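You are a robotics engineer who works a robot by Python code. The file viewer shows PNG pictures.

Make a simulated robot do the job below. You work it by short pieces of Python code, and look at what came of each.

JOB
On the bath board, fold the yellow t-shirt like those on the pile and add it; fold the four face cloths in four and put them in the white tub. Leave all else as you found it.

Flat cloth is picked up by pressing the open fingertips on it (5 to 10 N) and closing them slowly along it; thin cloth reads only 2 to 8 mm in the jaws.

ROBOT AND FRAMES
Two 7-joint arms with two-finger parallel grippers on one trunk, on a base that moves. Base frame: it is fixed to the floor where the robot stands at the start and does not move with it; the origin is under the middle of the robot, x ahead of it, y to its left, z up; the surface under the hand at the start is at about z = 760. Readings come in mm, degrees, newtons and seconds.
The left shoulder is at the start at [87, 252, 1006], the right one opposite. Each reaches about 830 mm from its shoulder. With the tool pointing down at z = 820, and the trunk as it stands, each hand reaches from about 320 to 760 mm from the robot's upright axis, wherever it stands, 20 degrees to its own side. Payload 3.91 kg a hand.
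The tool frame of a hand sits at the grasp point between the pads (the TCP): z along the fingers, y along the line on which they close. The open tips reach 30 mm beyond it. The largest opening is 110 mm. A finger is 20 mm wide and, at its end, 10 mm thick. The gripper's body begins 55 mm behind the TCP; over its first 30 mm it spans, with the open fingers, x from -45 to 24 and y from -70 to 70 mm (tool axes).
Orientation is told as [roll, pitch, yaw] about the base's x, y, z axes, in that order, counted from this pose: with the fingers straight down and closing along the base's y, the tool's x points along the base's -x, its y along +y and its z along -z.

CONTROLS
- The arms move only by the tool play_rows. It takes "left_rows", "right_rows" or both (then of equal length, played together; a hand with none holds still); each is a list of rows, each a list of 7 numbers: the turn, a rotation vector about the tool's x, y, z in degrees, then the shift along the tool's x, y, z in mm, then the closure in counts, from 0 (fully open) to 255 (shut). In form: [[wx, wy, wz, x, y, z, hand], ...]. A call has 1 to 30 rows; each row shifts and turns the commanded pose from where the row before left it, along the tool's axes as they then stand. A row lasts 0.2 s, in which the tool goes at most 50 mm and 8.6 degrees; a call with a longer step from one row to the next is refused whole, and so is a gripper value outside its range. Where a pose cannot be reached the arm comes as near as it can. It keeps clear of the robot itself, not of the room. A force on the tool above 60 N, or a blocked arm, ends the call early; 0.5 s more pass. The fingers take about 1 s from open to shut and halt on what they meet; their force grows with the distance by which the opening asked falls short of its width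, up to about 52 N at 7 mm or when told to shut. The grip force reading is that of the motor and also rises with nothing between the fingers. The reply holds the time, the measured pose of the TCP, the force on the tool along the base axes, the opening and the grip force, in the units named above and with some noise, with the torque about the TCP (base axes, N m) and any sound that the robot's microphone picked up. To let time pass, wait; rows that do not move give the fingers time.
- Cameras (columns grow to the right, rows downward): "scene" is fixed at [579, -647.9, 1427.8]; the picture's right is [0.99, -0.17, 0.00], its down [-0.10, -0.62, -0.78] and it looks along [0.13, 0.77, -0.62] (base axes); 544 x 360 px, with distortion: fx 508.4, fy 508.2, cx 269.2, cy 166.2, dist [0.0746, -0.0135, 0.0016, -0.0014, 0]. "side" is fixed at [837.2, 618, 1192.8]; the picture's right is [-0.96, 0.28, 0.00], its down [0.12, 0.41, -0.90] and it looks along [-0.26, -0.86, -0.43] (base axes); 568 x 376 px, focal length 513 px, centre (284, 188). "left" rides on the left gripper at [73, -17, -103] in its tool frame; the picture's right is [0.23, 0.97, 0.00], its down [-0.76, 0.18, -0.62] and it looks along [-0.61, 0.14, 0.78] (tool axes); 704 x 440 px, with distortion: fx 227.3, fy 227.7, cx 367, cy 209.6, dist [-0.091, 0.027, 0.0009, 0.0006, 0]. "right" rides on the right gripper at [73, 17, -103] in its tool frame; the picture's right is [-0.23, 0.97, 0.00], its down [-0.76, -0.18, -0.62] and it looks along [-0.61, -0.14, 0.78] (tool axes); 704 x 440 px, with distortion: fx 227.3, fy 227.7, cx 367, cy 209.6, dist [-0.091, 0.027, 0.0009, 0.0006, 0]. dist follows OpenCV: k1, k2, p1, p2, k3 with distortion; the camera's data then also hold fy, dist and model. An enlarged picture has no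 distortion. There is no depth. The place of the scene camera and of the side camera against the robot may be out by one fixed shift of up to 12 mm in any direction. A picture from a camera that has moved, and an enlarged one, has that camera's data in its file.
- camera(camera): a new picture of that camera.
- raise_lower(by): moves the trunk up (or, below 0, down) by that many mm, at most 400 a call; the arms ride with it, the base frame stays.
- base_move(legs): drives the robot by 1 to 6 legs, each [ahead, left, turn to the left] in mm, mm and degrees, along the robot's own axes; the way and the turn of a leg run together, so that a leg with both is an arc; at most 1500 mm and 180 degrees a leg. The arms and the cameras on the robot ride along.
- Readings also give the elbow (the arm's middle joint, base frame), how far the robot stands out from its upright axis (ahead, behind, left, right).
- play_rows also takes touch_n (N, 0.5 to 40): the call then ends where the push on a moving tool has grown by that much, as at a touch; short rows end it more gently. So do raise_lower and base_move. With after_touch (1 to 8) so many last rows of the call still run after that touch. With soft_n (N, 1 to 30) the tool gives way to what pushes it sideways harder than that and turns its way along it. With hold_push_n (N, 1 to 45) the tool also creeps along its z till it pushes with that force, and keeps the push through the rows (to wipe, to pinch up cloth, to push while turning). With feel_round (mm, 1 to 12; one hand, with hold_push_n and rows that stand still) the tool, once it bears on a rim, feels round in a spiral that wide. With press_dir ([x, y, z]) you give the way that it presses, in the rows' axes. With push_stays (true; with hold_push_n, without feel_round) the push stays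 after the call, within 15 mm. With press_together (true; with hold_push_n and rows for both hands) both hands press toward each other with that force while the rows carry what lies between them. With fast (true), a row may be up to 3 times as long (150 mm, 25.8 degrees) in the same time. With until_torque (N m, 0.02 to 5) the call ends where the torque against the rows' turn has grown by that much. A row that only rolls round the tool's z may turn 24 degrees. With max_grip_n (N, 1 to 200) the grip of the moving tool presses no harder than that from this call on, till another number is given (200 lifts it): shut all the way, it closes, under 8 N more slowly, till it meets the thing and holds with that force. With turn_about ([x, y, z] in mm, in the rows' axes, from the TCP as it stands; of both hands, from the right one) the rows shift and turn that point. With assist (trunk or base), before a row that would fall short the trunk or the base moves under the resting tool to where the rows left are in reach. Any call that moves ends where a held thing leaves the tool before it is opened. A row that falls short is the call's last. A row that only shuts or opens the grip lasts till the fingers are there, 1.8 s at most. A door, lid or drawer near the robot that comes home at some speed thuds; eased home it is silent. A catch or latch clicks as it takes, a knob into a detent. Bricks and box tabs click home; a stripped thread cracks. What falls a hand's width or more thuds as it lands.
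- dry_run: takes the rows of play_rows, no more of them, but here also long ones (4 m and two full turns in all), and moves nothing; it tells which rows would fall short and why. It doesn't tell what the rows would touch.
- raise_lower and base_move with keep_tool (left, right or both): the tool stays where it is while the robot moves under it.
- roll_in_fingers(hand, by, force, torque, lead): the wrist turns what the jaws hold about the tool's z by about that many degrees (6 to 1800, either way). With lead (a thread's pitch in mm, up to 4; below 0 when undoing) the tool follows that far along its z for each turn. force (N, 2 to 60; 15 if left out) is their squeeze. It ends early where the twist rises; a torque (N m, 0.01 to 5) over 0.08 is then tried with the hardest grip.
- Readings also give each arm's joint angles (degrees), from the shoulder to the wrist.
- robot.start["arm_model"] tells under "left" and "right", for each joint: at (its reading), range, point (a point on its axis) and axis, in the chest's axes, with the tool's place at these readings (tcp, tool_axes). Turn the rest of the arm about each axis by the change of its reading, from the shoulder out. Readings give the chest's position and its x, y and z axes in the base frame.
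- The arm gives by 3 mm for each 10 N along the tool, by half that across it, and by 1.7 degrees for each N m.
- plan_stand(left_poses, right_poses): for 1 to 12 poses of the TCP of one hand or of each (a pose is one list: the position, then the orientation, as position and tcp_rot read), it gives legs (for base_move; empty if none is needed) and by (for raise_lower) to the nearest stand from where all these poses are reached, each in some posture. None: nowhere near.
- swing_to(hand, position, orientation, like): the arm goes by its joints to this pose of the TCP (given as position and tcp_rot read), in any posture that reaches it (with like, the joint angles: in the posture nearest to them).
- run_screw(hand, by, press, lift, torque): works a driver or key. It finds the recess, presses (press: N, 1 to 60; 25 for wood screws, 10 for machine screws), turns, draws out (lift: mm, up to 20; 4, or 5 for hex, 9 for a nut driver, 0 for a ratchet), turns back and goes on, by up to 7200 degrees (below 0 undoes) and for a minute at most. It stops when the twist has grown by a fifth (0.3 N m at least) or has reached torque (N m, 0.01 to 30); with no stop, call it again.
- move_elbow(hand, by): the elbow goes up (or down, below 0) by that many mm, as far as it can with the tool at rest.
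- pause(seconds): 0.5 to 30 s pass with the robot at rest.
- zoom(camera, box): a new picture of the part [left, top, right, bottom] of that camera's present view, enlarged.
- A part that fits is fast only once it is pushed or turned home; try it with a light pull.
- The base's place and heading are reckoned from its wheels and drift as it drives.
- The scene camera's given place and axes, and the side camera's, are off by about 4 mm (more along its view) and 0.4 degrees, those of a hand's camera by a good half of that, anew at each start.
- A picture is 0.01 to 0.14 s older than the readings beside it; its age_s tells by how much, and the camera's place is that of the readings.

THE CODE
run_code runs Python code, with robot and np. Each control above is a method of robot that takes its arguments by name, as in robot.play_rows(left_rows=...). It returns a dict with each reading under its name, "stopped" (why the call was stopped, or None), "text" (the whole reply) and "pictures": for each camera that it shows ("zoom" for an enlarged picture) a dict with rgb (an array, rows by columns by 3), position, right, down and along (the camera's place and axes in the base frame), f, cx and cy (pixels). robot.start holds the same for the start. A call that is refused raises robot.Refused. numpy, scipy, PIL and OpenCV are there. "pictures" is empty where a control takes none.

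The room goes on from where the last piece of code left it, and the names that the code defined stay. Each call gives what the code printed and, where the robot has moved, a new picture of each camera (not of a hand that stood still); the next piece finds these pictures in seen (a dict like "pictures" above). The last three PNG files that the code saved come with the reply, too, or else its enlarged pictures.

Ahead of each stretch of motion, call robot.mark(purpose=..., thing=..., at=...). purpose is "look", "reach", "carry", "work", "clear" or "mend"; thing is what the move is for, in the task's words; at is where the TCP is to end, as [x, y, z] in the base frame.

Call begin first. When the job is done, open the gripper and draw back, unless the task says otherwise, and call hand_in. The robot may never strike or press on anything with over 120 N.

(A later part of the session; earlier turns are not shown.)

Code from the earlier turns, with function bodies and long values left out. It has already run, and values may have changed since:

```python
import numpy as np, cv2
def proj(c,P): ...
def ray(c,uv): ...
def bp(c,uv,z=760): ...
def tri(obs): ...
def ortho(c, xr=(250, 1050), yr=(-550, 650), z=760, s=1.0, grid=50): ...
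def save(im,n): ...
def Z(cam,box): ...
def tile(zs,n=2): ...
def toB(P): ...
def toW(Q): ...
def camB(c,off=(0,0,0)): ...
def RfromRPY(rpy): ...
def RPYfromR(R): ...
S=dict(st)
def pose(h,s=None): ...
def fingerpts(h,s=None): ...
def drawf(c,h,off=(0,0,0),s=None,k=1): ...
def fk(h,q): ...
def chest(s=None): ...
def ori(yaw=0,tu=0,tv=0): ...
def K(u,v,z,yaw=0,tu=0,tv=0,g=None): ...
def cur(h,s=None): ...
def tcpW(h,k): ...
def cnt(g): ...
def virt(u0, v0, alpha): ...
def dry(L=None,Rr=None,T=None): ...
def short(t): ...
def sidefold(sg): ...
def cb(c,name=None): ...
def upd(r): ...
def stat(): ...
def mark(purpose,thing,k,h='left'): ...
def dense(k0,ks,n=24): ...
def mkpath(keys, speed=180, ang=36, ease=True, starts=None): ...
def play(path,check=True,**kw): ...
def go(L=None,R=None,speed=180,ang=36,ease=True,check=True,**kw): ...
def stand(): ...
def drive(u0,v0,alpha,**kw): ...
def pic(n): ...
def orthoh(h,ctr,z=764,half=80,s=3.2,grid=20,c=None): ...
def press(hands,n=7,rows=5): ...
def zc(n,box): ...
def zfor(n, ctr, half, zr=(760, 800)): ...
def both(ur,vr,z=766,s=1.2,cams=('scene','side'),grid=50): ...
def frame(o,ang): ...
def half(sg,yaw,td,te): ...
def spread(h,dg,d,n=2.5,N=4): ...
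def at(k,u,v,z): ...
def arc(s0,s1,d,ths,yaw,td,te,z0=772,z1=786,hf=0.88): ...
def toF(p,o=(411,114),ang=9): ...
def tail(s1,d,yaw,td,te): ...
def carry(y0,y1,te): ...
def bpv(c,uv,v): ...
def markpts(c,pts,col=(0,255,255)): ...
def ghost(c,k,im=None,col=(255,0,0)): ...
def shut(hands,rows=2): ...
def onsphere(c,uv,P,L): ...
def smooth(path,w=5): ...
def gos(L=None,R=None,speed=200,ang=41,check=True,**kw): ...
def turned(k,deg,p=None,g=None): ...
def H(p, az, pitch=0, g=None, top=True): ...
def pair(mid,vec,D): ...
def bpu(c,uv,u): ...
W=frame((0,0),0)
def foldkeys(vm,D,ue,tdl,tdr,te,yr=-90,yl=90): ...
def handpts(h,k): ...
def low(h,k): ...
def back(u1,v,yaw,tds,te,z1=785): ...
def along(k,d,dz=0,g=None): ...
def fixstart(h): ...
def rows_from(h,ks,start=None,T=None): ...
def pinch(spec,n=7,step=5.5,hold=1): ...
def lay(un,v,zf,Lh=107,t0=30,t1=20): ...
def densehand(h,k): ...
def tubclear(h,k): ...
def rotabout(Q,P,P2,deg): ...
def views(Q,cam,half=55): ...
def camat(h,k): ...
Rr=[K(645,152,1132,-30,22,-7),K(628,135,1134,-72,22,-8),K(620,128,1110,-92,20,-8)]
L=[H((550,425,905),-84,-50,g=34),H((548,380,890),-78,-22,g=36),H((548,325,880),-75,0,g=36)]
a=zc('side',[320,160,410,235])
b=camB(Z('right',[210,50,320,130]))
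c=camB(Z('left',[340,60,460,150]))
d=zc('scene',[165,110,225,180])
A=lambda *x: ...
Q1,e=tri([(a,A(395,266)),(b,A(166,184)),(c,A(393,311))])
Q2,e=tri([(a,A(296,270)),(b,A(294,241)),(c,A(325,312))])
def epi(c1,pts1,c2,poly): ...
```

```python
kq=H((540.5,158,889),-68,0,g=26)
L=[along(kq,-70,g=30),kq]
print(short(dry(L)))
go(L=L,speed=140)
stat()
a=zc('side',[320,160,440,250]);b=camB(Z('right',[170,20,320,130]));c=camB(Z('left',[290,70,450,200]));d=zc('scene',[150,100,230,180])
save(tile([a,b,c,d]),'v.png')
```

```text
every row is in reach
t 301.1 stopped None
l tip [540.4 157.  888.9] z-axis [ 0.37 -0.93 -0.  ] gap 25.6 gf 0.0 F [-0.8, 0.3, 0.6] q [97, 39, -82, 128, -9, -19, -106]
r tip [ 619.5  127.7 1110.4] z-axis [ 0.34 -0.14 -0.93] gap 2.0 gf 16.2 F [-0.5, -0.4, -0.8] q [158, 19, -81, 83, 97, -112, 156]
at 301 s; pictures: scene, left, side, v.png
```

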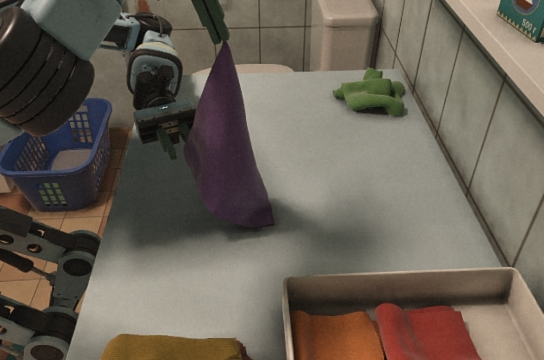

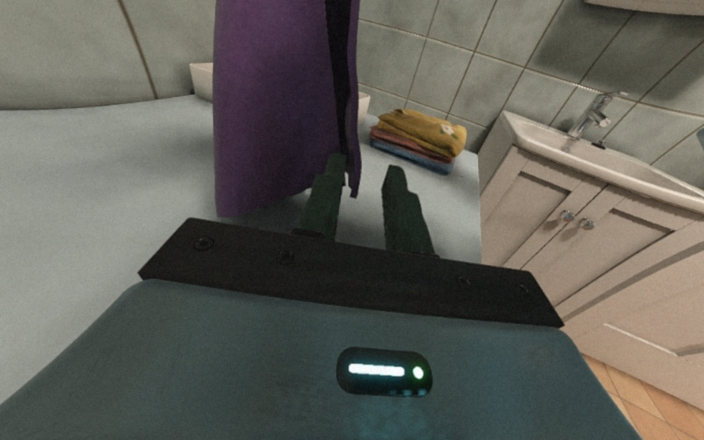

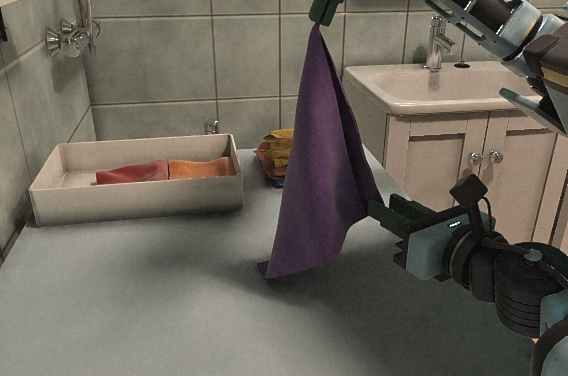

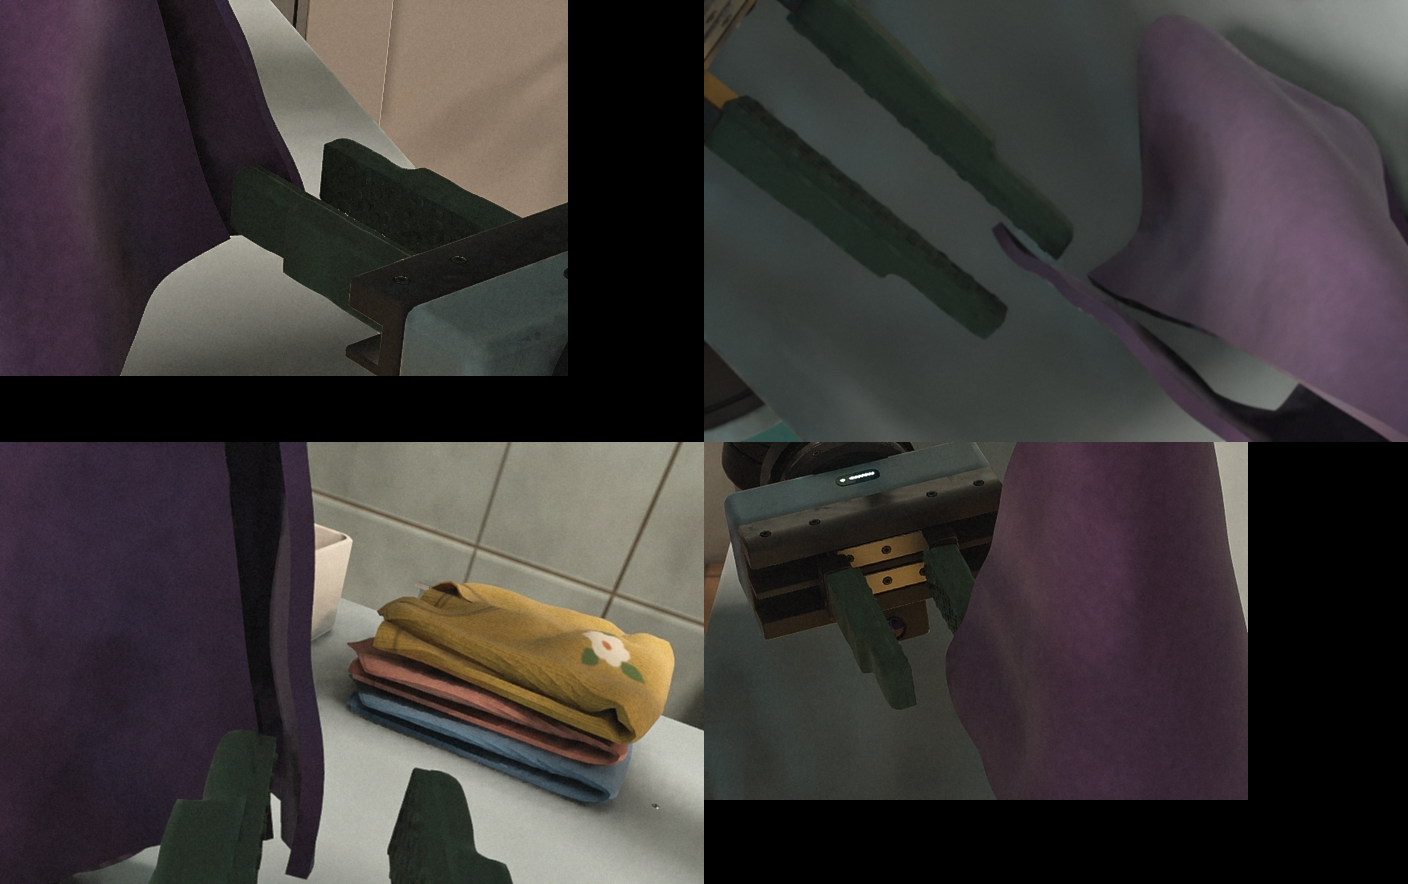

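```python
l0=cur('left')
go(L=[along(l0,3,0,g=14)],speed=60)
shut(['left'],2);stat()
l0=cur('left');r0=cur('right');D=float(np.linalg.norm(l0['p']-r0['p']));print(D)
D=min(D,234)
wp=[((578,162,1010),(-62,105,-200),H((0,0,0),-72,-12),K(0,0,0,-88,17,0)),
    ((565,200,1040),(-38,185,-130),H((0,0,0),-79,-38),K(0,0,0,-85,11,10)),
    ((548,238,1062),(-12,225,-42),H((0,0,0),-87,-60),K(0,0,0,-88,4,19)),
    ((540,253,1070),(0,1,0),H((0,0,0),-90,-68),H((0,0,0),90,-68))]
L=[];Rr=[]
for mid,vec,kl,kr in wp:
    pl,pr=pair(mid,vec,D);L.append(at(kl,*pl));Rr.append(at(kr,*pr))
print(short(dry(L,Rr)))
if 1.2<S['left_finger_gap']<3.5:
    mark('work','spread the purple face cloth',L[-1],'left')
    r=gos(L=L,R=Rr,speed=150)
stat()
a=zfor('scene',(560,250),(80,150),(790,1100));b=zfor('side',(560,250),(80,150),(790,1100));c=pic('left');d=pic('right')
save(tile([a,b,c,d]),'v.png')
```

```text
t 302.6 stopped None
l tip [541.  155.3 888.8] z-axis [ 0.37 -0.93 -0.01] gap 2.4 gf 52.2 F [-0.6, 0.4, 0.4] q [97, 38, -82, 128, -9, -19, -106]
r tip [ 619.6  127.7 1110.2] z-axis [ 0.34 -0.14 -0.93] gap 2.0 gf 16.8 F [-0.4, -0.4, -0.8] q [158, 19, -81, 83, 97, -112, 156]
236.52403740724534
every row is in reach
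t 307.8 stopped None
l tip [ 539.2  371.3 1068.7] z-axis [ 0.   -0.38 -0.93] gap 2.4 gf 52.2 F [-0.3, -0.2, -0.1] q [153, 44, -79, 100, -54, 94, -23]
r tip [ 540.4  136.2 1070.1] z-axis [-0.    0.37 -0.93] gap 2.0 gf 16.3 F [-0.1, 0.0, -0.5] q [145, 35, -68, 98, 120, -98, 165]
at 308 s; pictures: scene, right, left, side, v.png
```

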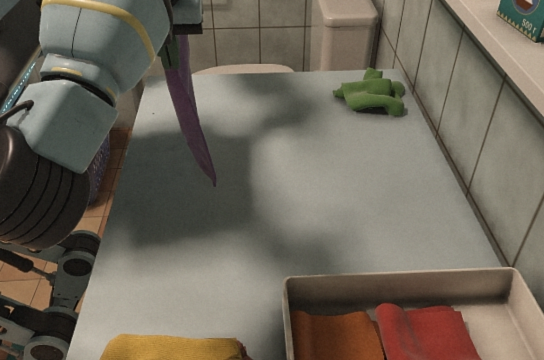

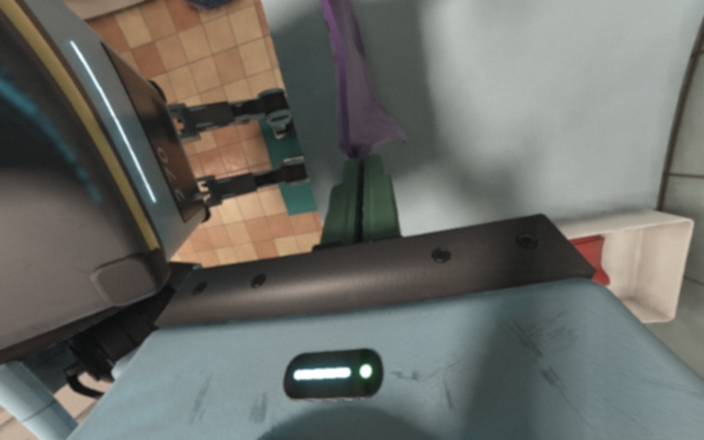

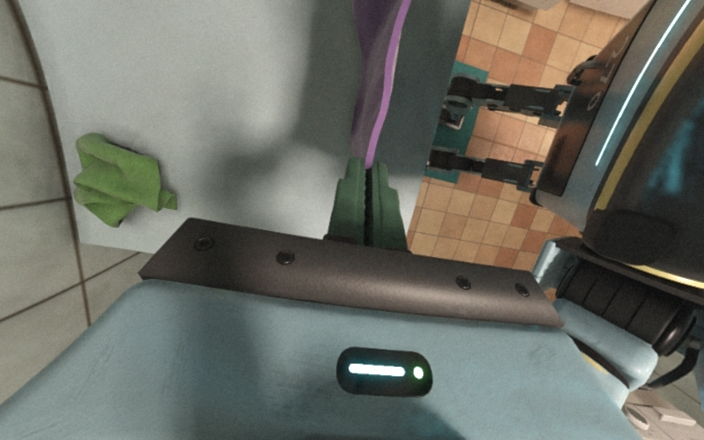

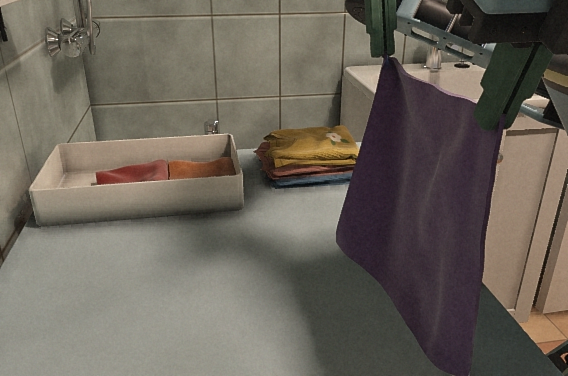

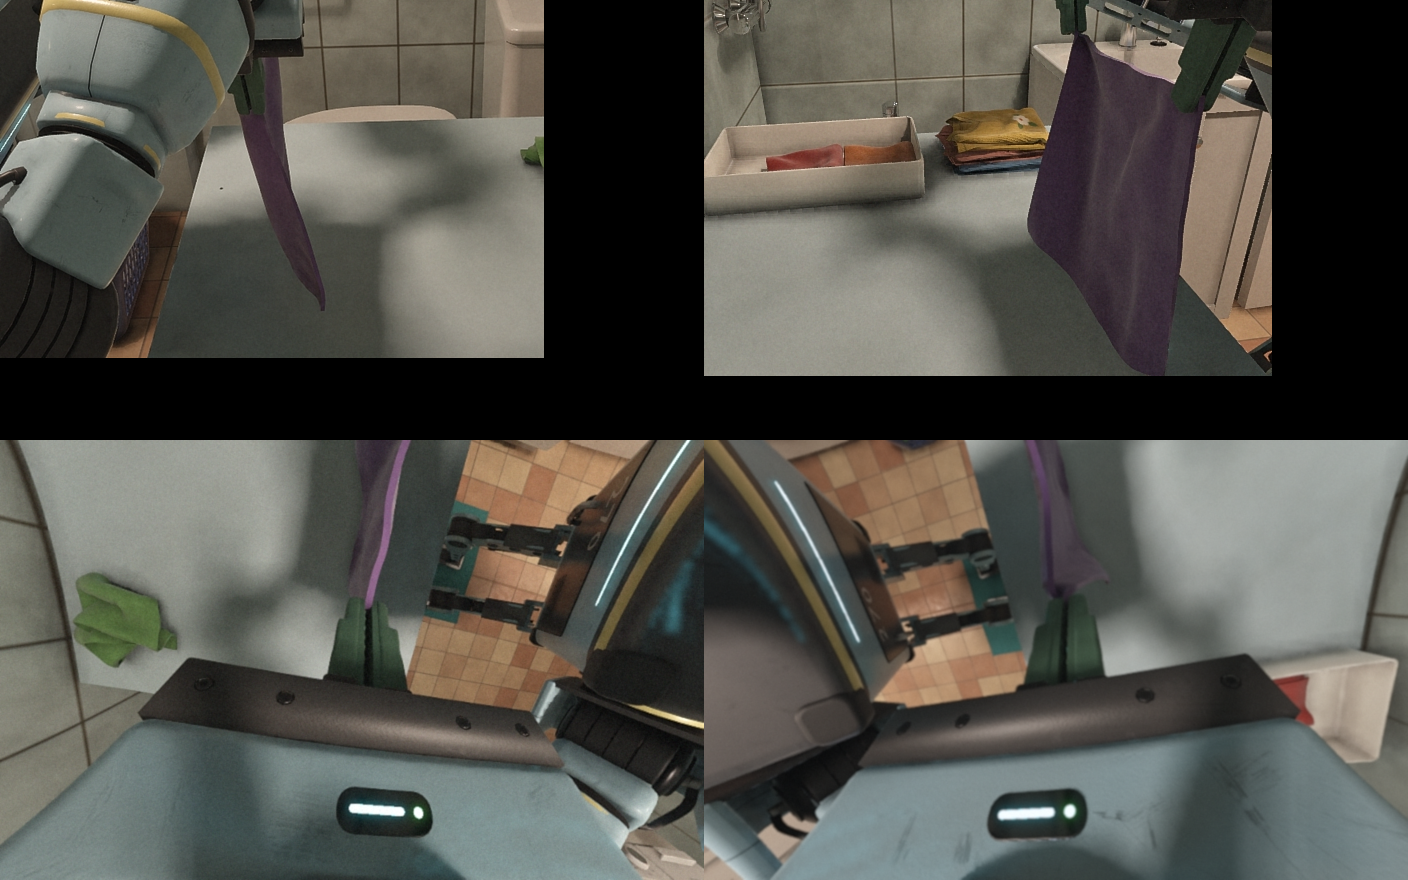

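```python
a=zc('side',[320,190,420,290]);b=camB(Z('right',[310,90,430,170]));c=zc('scene',[160,100,250,200]);d=zc('side',[360,30,440,110])
save(tile([a,b,c,d]),'v.png')
sa=pic('scene');sb=pic('side');sr=pic('right')
print(tri([(sa,A(215,186)),(sb,A(337,243)),(sr,A(407,141))]))
```

```text
(array([587.03452046, 144.45923795, 820.97981485]), [3.237515200490687, 3.304655037797968, 4.098463288341808])
at 310 s; pictures: v.png
```

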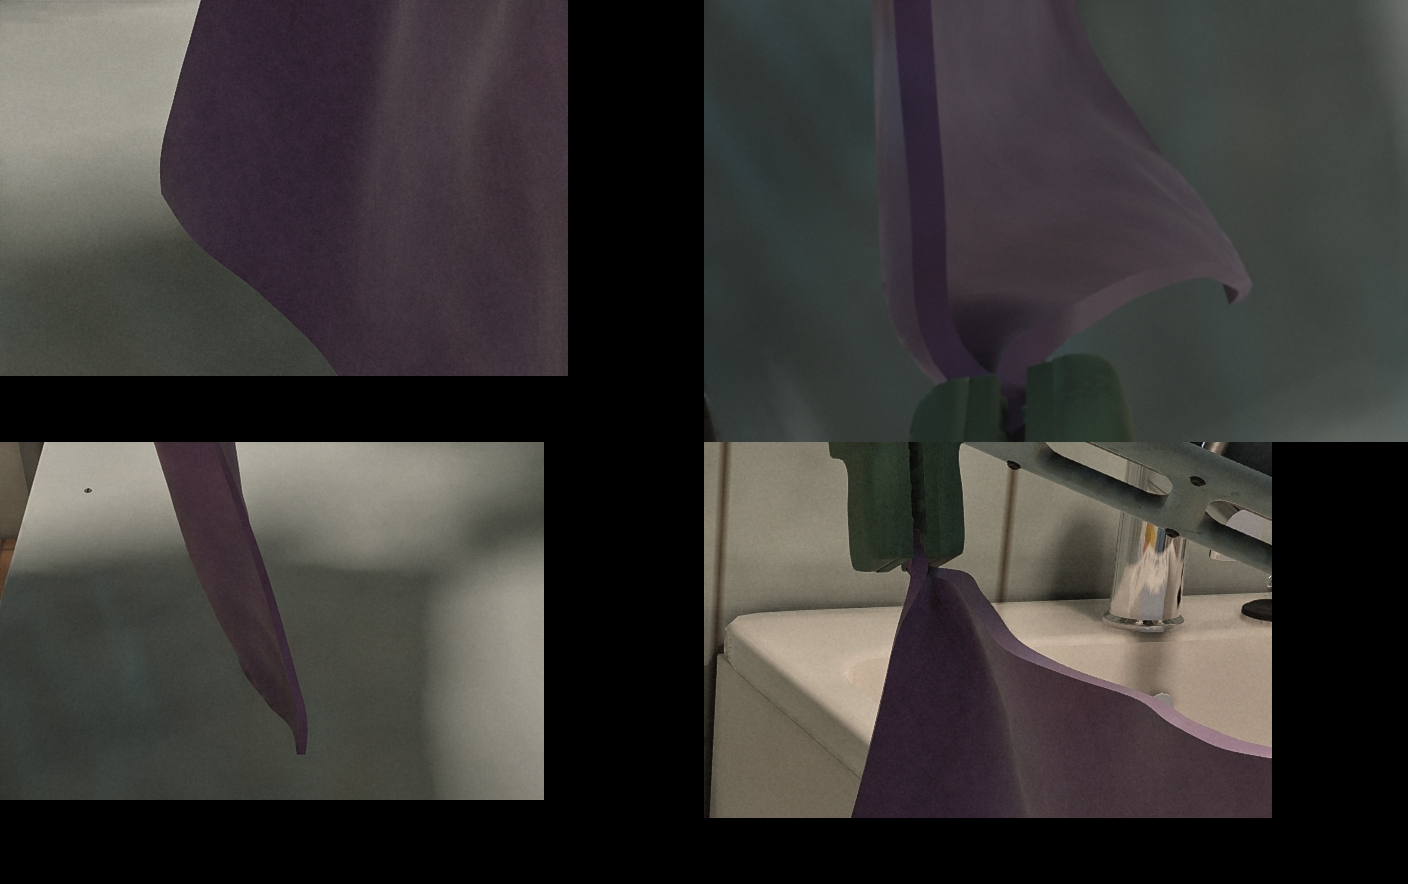

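```python
vm=253;D=241
def duo(seq,vm,D,td=22):
    return [W(u,vm+D/2,z,90,ts,-td) for u,z,ts in seq],[W(u,vm-D/2,z,-90,ts,td) for u,z,ts in seq]
def fwd(u1,v,yaw,tds,te,z1=785):
    return [W(u1-105,v,888,yaw,-te*.1,tds[0]),W(u1-55,v,866,yaw,-te*.45,tds[1]),W(u1-16,v,826,yaw,-te*.8,tds[2]),W(u1,v,z1,yaw,-te,tds[3])]
seq0=[(690,1045,4)]
seq=[(684,1028,4),(652,1002,6),(597,958,8),(545,914,7),(518,893,3)]
L0,R0_=duo(seq0,vm,D);L,Rr=duo(seq,vm,D)
print(short(dry(L0+L+fwd(655,vm+D/2,90,(-22,-20,-18,-16),32,784),R0_+Rr+fwd(665,vm-D/2,-90,(22,20,18,16),32,784))))
```

```text
every row is in reach
at 310 s; pictures: scene, side
```

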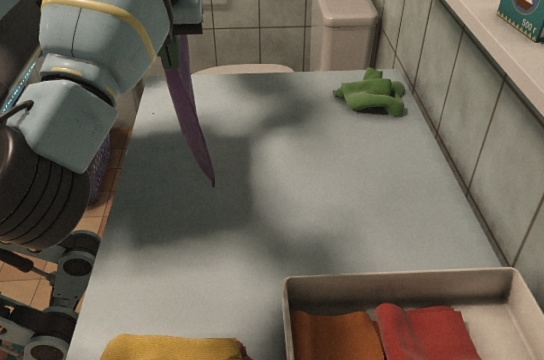

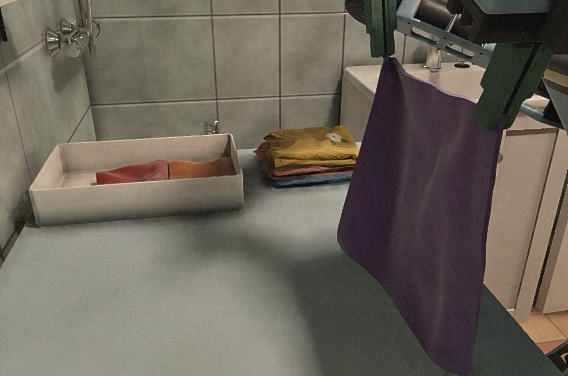

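```python
mark('work','lay the purple face cloth for the first fold',L[-1],'left')
gos(L=L0,R=R0_,speed=130)
stat()
b0=pic('side')
r=go(L=L,R=Rr,speed=140)
stat()
save(both((480,780),(70,430),z=766,s=1.6,cams=('scene','side')),'o.png')
save(np.hstack([orthoh('left',(650,350),half=110,s=2.6),orthoh('right',(650,160),half=110,s=2.6)]),'h.png')
```

```text
t 312.0 stopped None
l tip [ 690.3  372.2 1044.8] z-axis [ 0.06 -0.38 -0.92] gap 2.4 gf 52.0 F [-0.5, -0.8, 0.2] q [147, 30, -83, 68, -64, 95, -46]
r tip [ 690.   132.5 1045.2] z-axis [ 0.07  0.37 -0.92] gap 2.0 gf 16.2 F [-0.3, 0.5, -0.7] q [142, 24, -73, 67, 108, -98, 140]
t 314.8 stopped None
l tip [517.9 373.8 892.9] z-axis [ 0.05 -0.38 -0.93] gap 2.4 gf 51.6 F [-0.1, -0.3, 0.2] q [138, 54, -87, 124, -72, 75, -20]
r tip [517.8 132.6 893.7] z-axis [ 0.05  0.38 -0.93] gap 2.0 gf 16.3 F [-0.2, 0.2, -0.7] q [128, 45, -76, 123, 102, -80, 169]
at 315 s; pictures: scene, right, left, side, o.png, h.png
```

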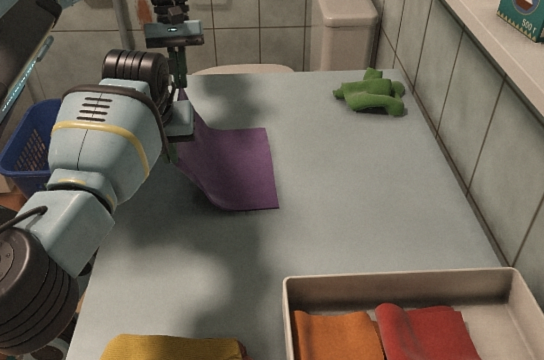

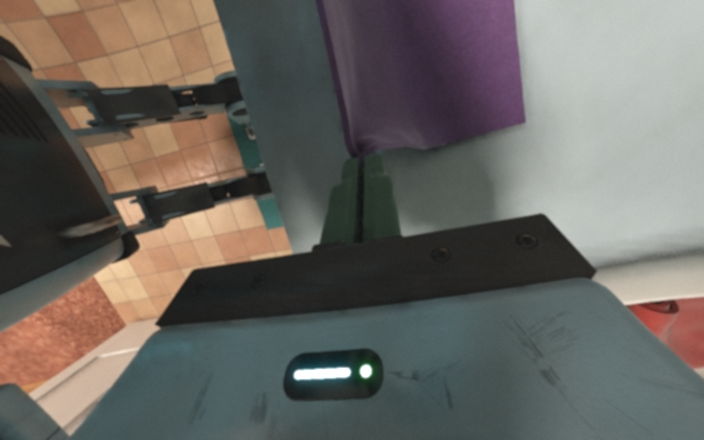

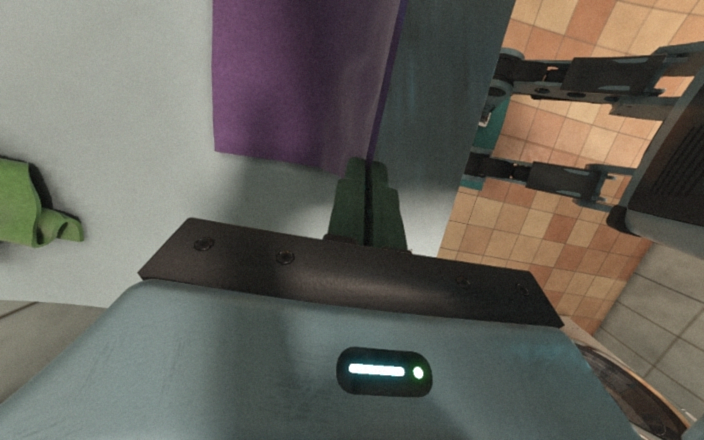

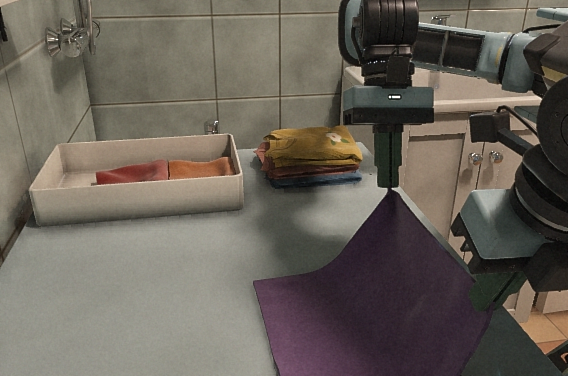

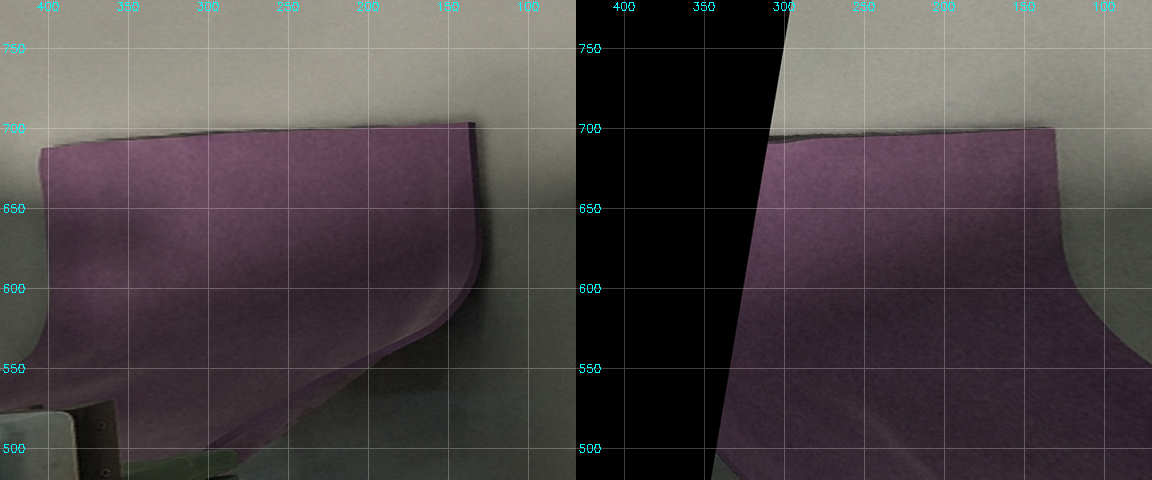

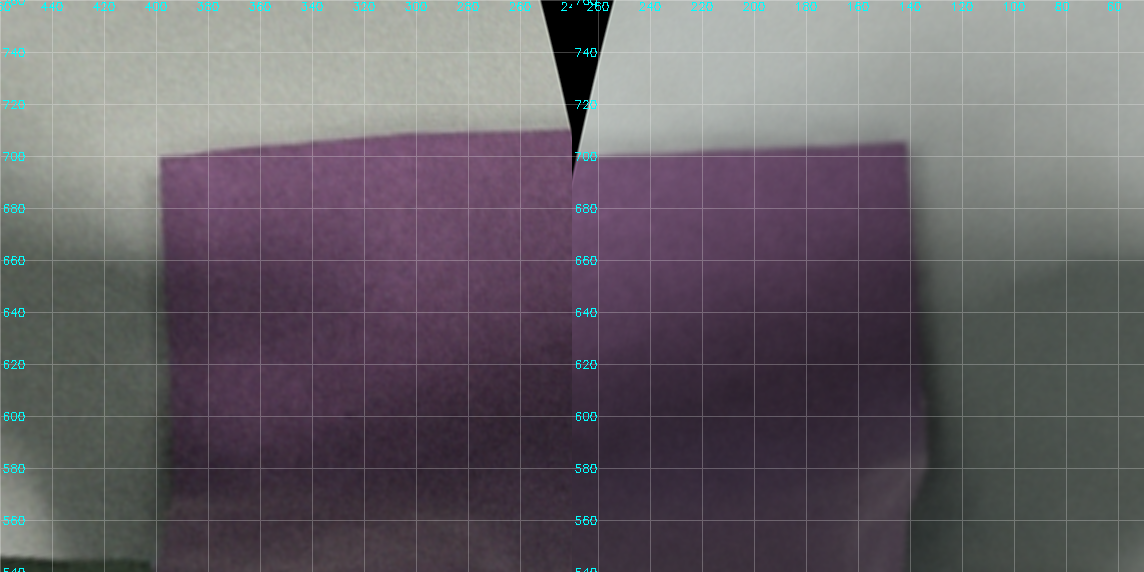

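```python
L=fwd(672,385,90,(-22,-20,-18,-16),32,784);Rr=fwd(688,144,-90,(22,20,18,16),32,783)
for k_ in (L,Rr): k_[0]['p'][1]-=6;k_[1]['p'][1]-=3
L[0]['p'][0]=562;Rr[0]['p'][0]=570;L[0]['p'][2]=Rr[0]['p'][2]=880
L[1]['p'][2]=Rr[1]['p'][2]=862
print(short(dry(L,Rr)))
mark('work','first fold of the purple face cloth',L[-1],'left')
r=go(L=L,R=Rr,speed=130)
stat()
a=zfor('scene',(640,265),(110,160),(760,830));b=zfor('side',(640,265),(110,160),(760,830));c=pic('left');d=pic('right')
save(tile([a,b,c,d]),'v.png')
```

```text
every row is in reach
t 317.9 stopped None
l tip [672.2 384.6 784.2] z-axis [-0.51 -0.28 -0.82] gap 2.4 gf 52.2 F [-0.4, -0.4, 0.8] q [122, 17, -94, 42, -59, 106, -58]
r tip [687.2 143.3 783.5] z-axis [-0.51  0.28 -0.82] gap 2.0 gf 16.1 F [0.3, 0.7, 1.0] q [120, 1, -84, 22, 110, -110, 120]
at 318 s; pictures: scene, right, left, side, v.png
```

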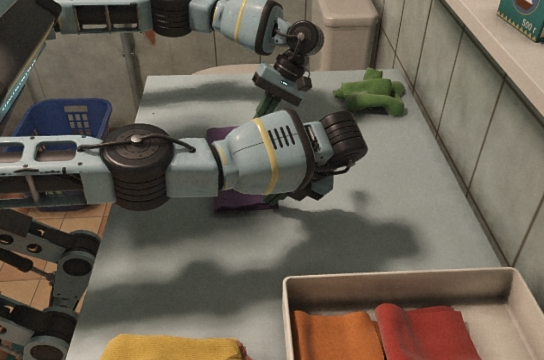

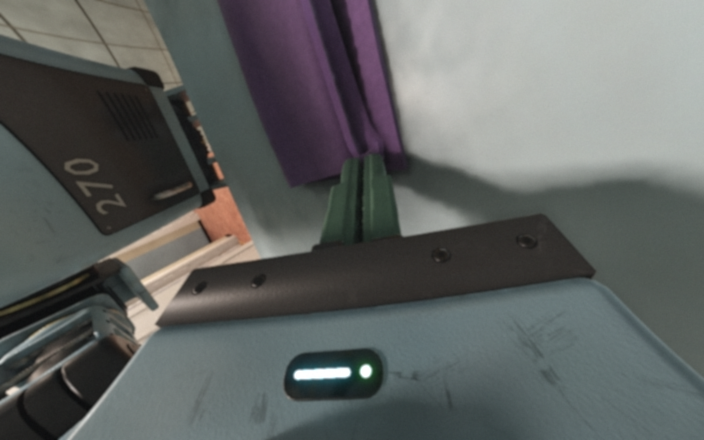

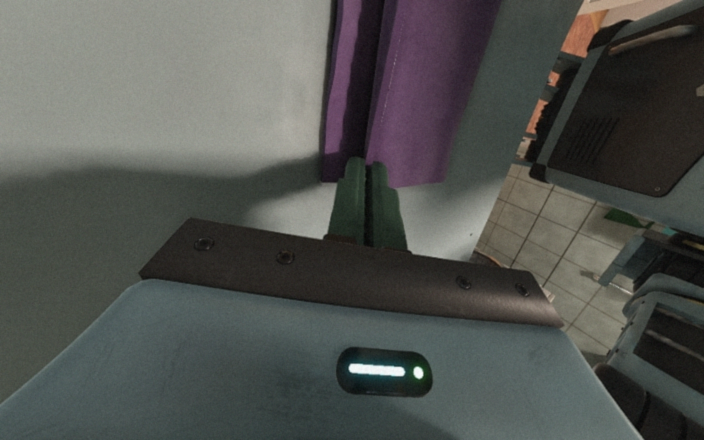

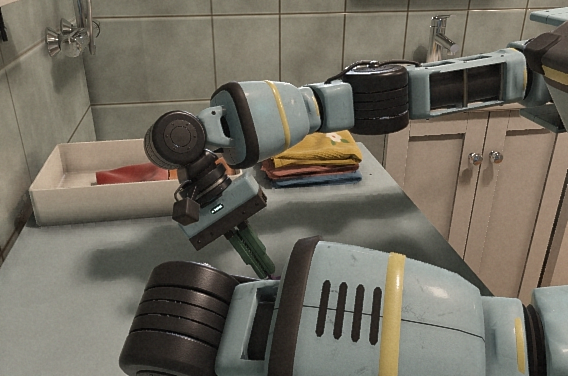

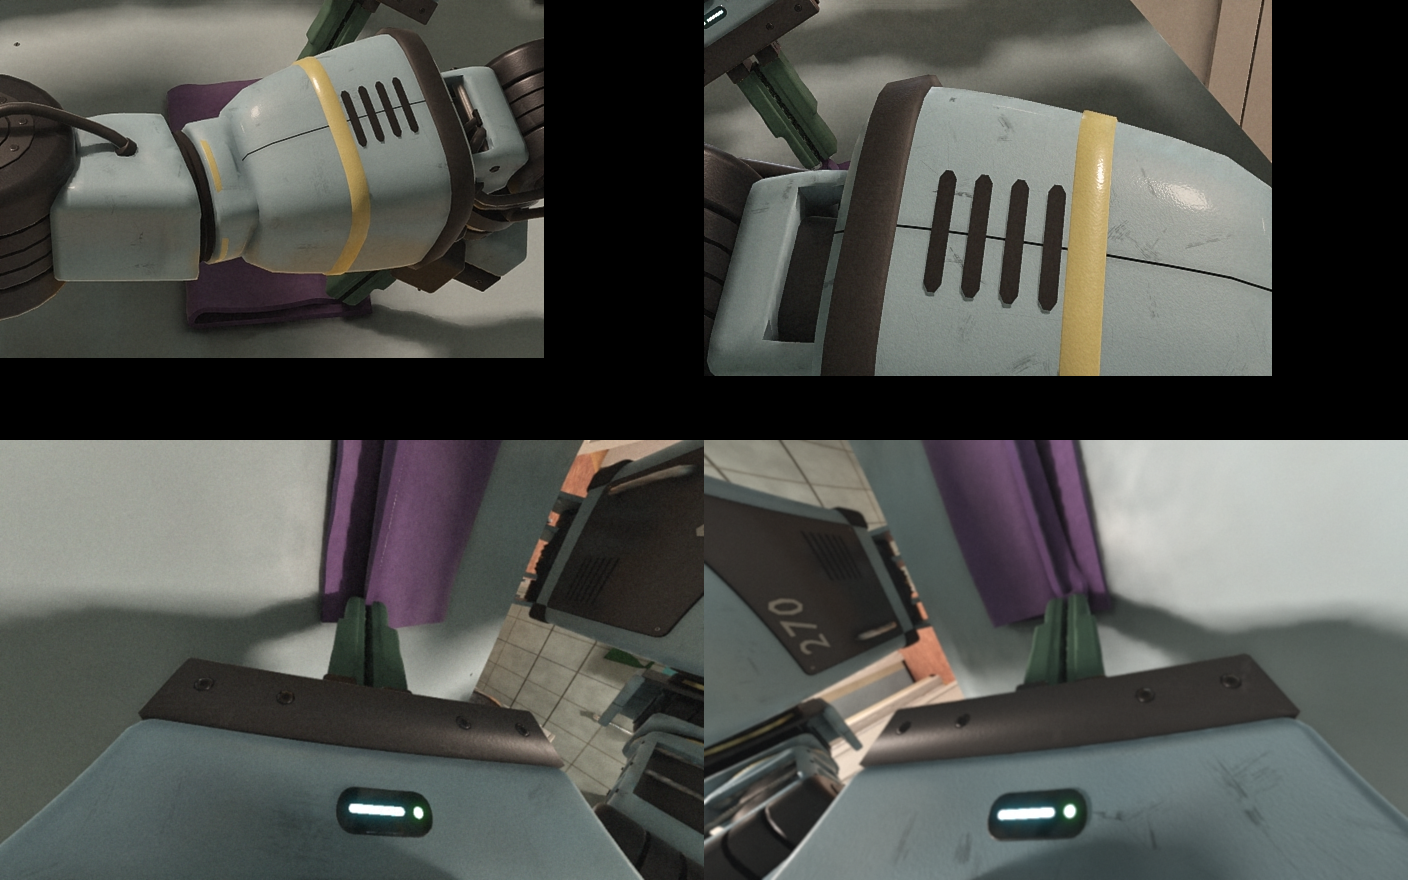

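```python
a=camB(Z('right',[250,30,490,190]));b=camB(Z('left',[260,30,500,190]));c=zc('scene',[205,175,295,225]);d=zc('side',[240,250,300,290])
save(tile([a,b,c,d]),'v.png')
save(np.hstack([orthoh('left',(660,350),z=768,half=70,s=4,grid=10),orthoh('right',(670,180),z=768,half=70,s=4,grid=10)]),'h.png')
```

```text
at 318 s; pictures: v.png, h.png
```

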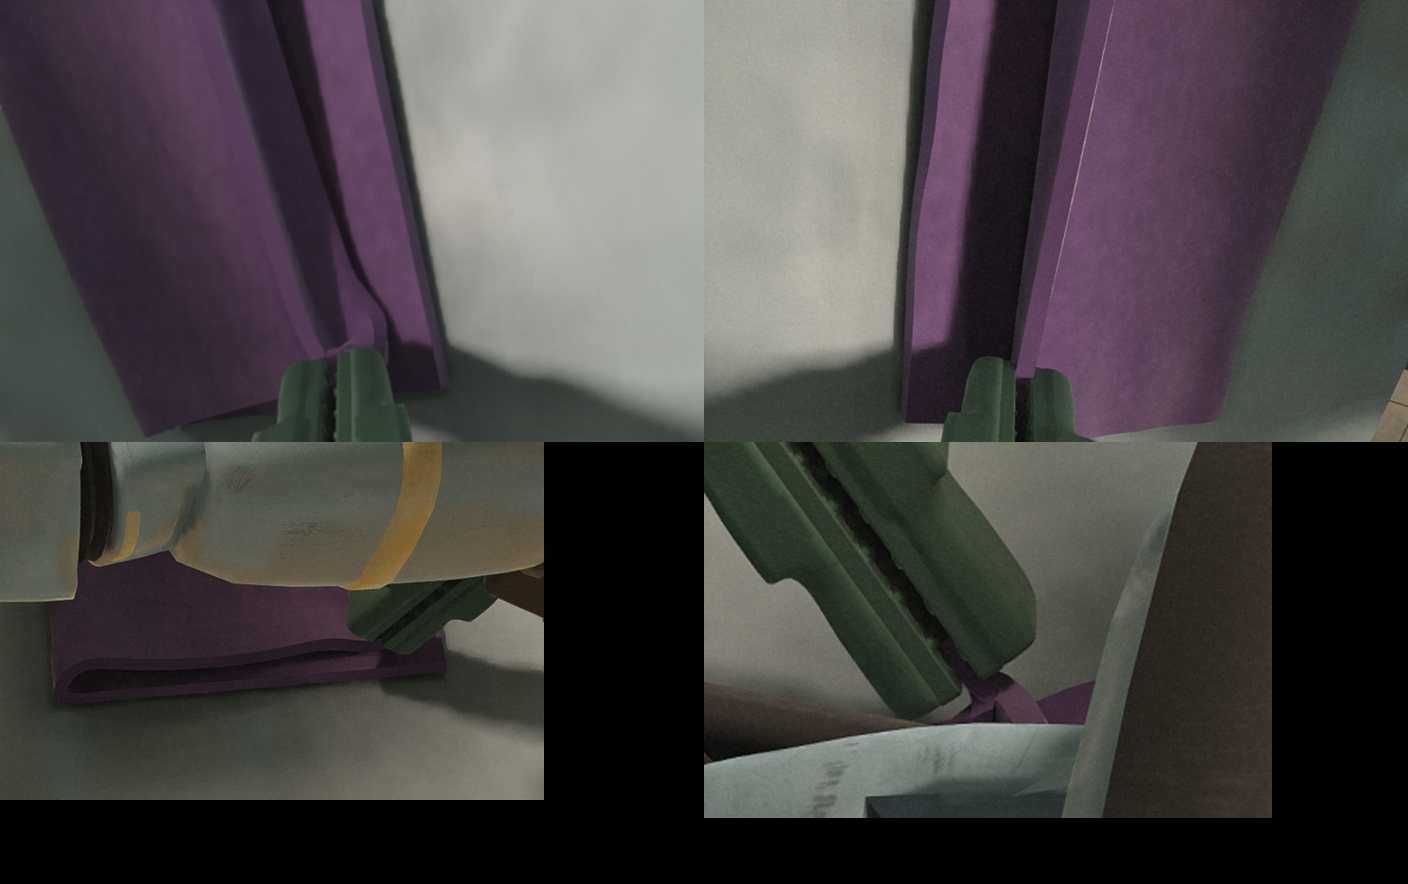

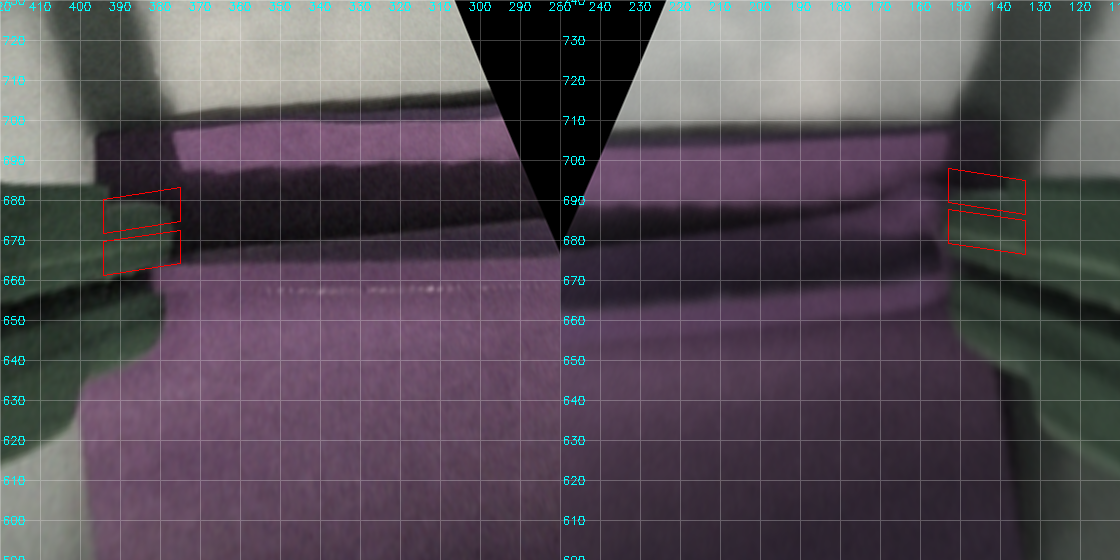

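```python
l1=W(679,385,784,90,-37,-16);r1=W(693,144,783,-90,-30,16)
L=[l1];Rr=[r1]
print(short(dry(L,Rr)))
go(L=L,R=Rr,speed=50)
mark('clear','purple face cloth, first fold',along(l1,-30,10),'left')
L1=[{**along(l1,0,2),'p':l1['p']+[3,0,2],'g':16}];R1=[{**W(696,144,785,-90,-28,16),'g':16}]
L=[{**W(698,394,812,90,-30,-16),'g':20},{**W(690,425,860,90,-15,-14),'g':30},{**W(660,470,920,90,5,-12),'g':30}]
Rr=[{**W(708,137,812,-90,-20,16),'g':20},{**W(690,160,852,-62,-10,10),'g':45},{**W(640,255,862,-8,0,2),'g':70}]
print(short(dry(L1+L,R1+Rr)))
go(L=L1,R=R1,speed=60)
r=go(L=L,R=Rr,speed=170,ang=41)
stat()
save(both((520,780),(90,450),z=772,s=1.6,cams=('scene','side')),'o.png')
save(orthoh('right',(640,265),z=772,half=160,s=2.2),'h.png')
```

```text
every row is in reach
every row is in reach
t 323.5 stopped None
l tip [659.6 470.7 920.2] z-axis [ 0.09 -0.21 -0.97] gap 28.8 gf 0.0 F [-0.2, -0.1, 0.3] q [152, 46, -107, 91, -66, 80, -48]
r tip [640.2 254.6 862.1] z-axis [ 0.    0.04 -1.  ] gap 71.0 gf 0.0 F [-0.3, -0.2, -0.3] q [130, 6, -84, 74, 94, -96, 77]
at 324 s; pictures: scene, right, left, side, o.png, h.png
```

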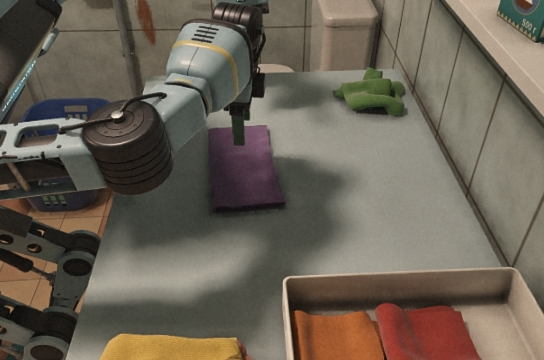

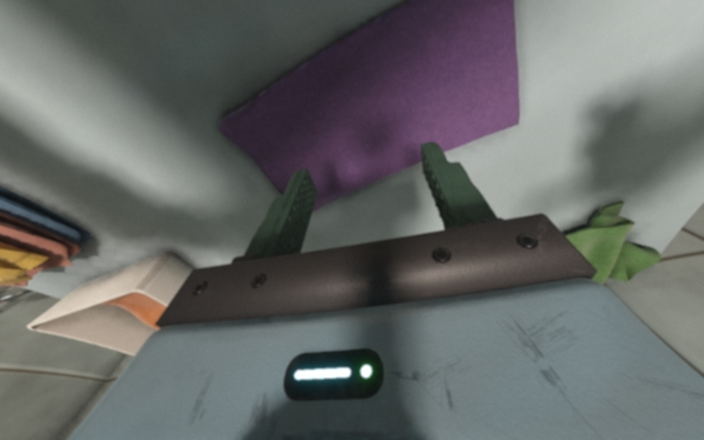

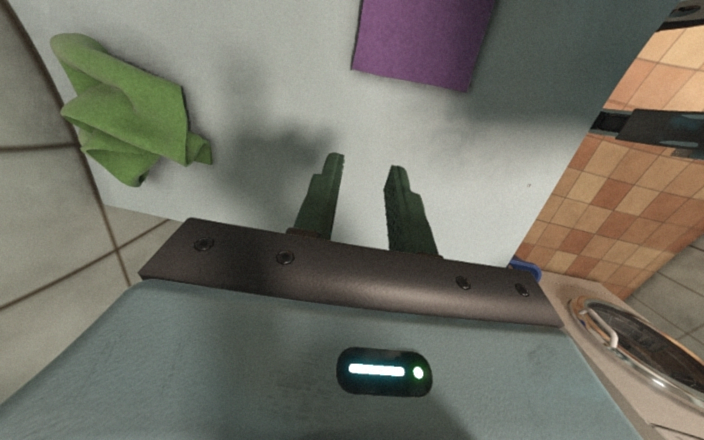

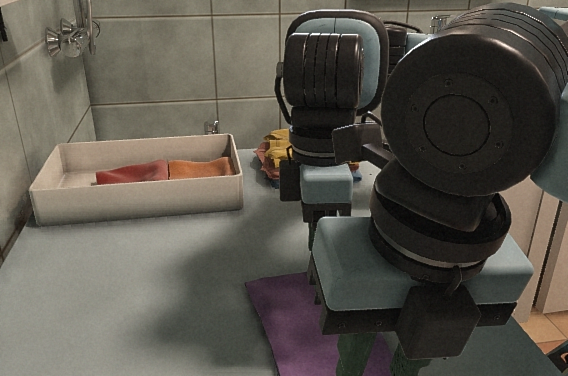

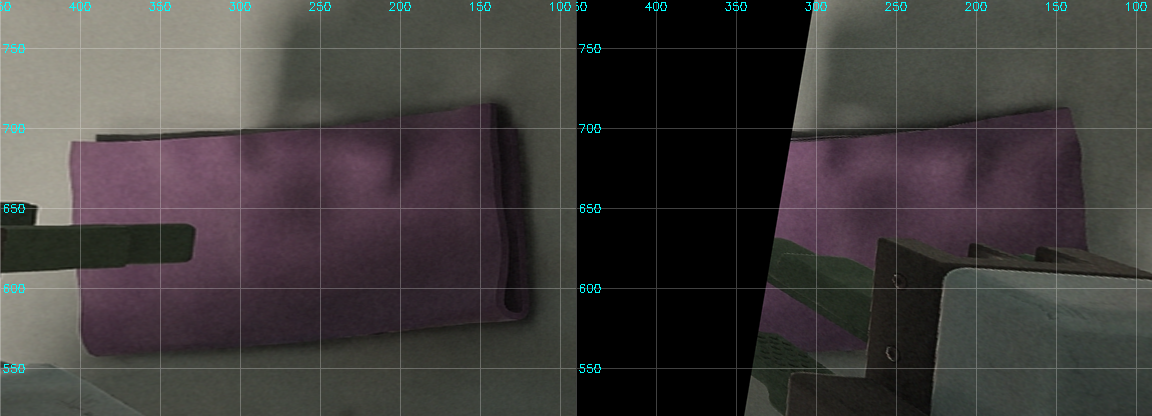

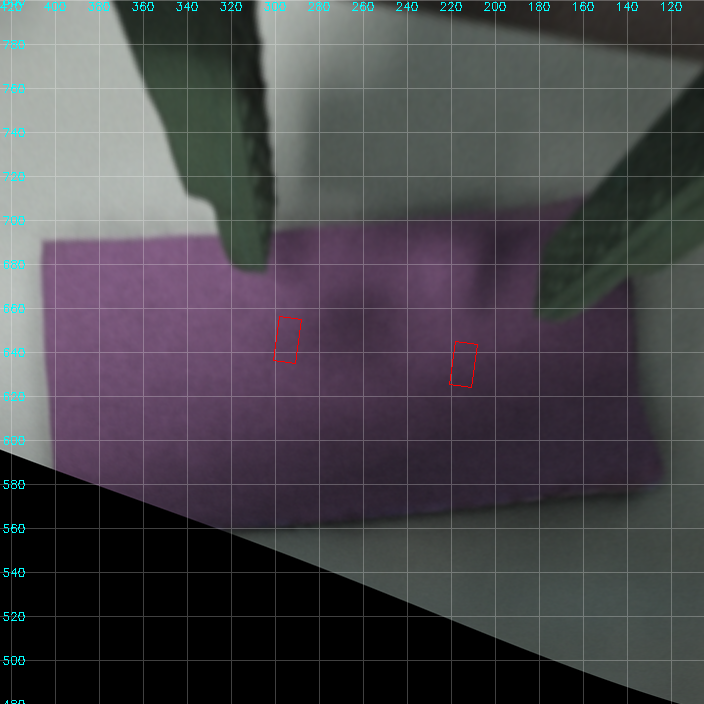

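```python
k=K(631,269,777,4.3,0,0,g=70)
mark('reach','middle of the purple face cloth',k,'right')
go(R=[K(632,267,810,2,0,0,g=70),k],speed=130)
press(['right'],8,5);stat()
mark('work','pinch the purple face cloth for the second fold',k,'right')
pinch({'right':(0,0)},n=8,step=7);stat()
a=zfor('scene',(630,270),(110,160),(760,830));b=zfor('side',(630,270),(110,160),(760,830));d=pic('right')
save(tile([a,b,d]),'v.png')
```

```text
t 326.3 stopped None
l tip [659.3 470.5 920.3] z-axis [ 0.09 -0.21 -0.97] gap 28.8 gf 0.0 F [-0.3, -0.2, 0.4] q [152, 46, -107, 91, -66, 80, -48]
r tip [631.6 269.4 769.1] z-axis [ 0.  0. -1.] gap 68.2 gf 0.9 F [-1.0, -1.0, 8.0] q [123, 3, -90, 74, 87, -90, 67]
t 330.8 stopped None
l tip [659.1 470.6 920.4] z-axis [ 0.09 -0.21 -0.97] gap 28.8 gf 0.0 F [-0.3, -0.2, 0.4] q [152, 46, -107, 91, -66, 80, -48]
r tip [631.4 270.4 770.4] z-axis [ 0.01  0.01 -1.  ] gap 8.6 gf 45.4 F [-0.3, 1.9, 7.8] q [123, 4, -89, 74, 87, -90, 67]
at 331 s; pictures: scene, right, side, v.png
```

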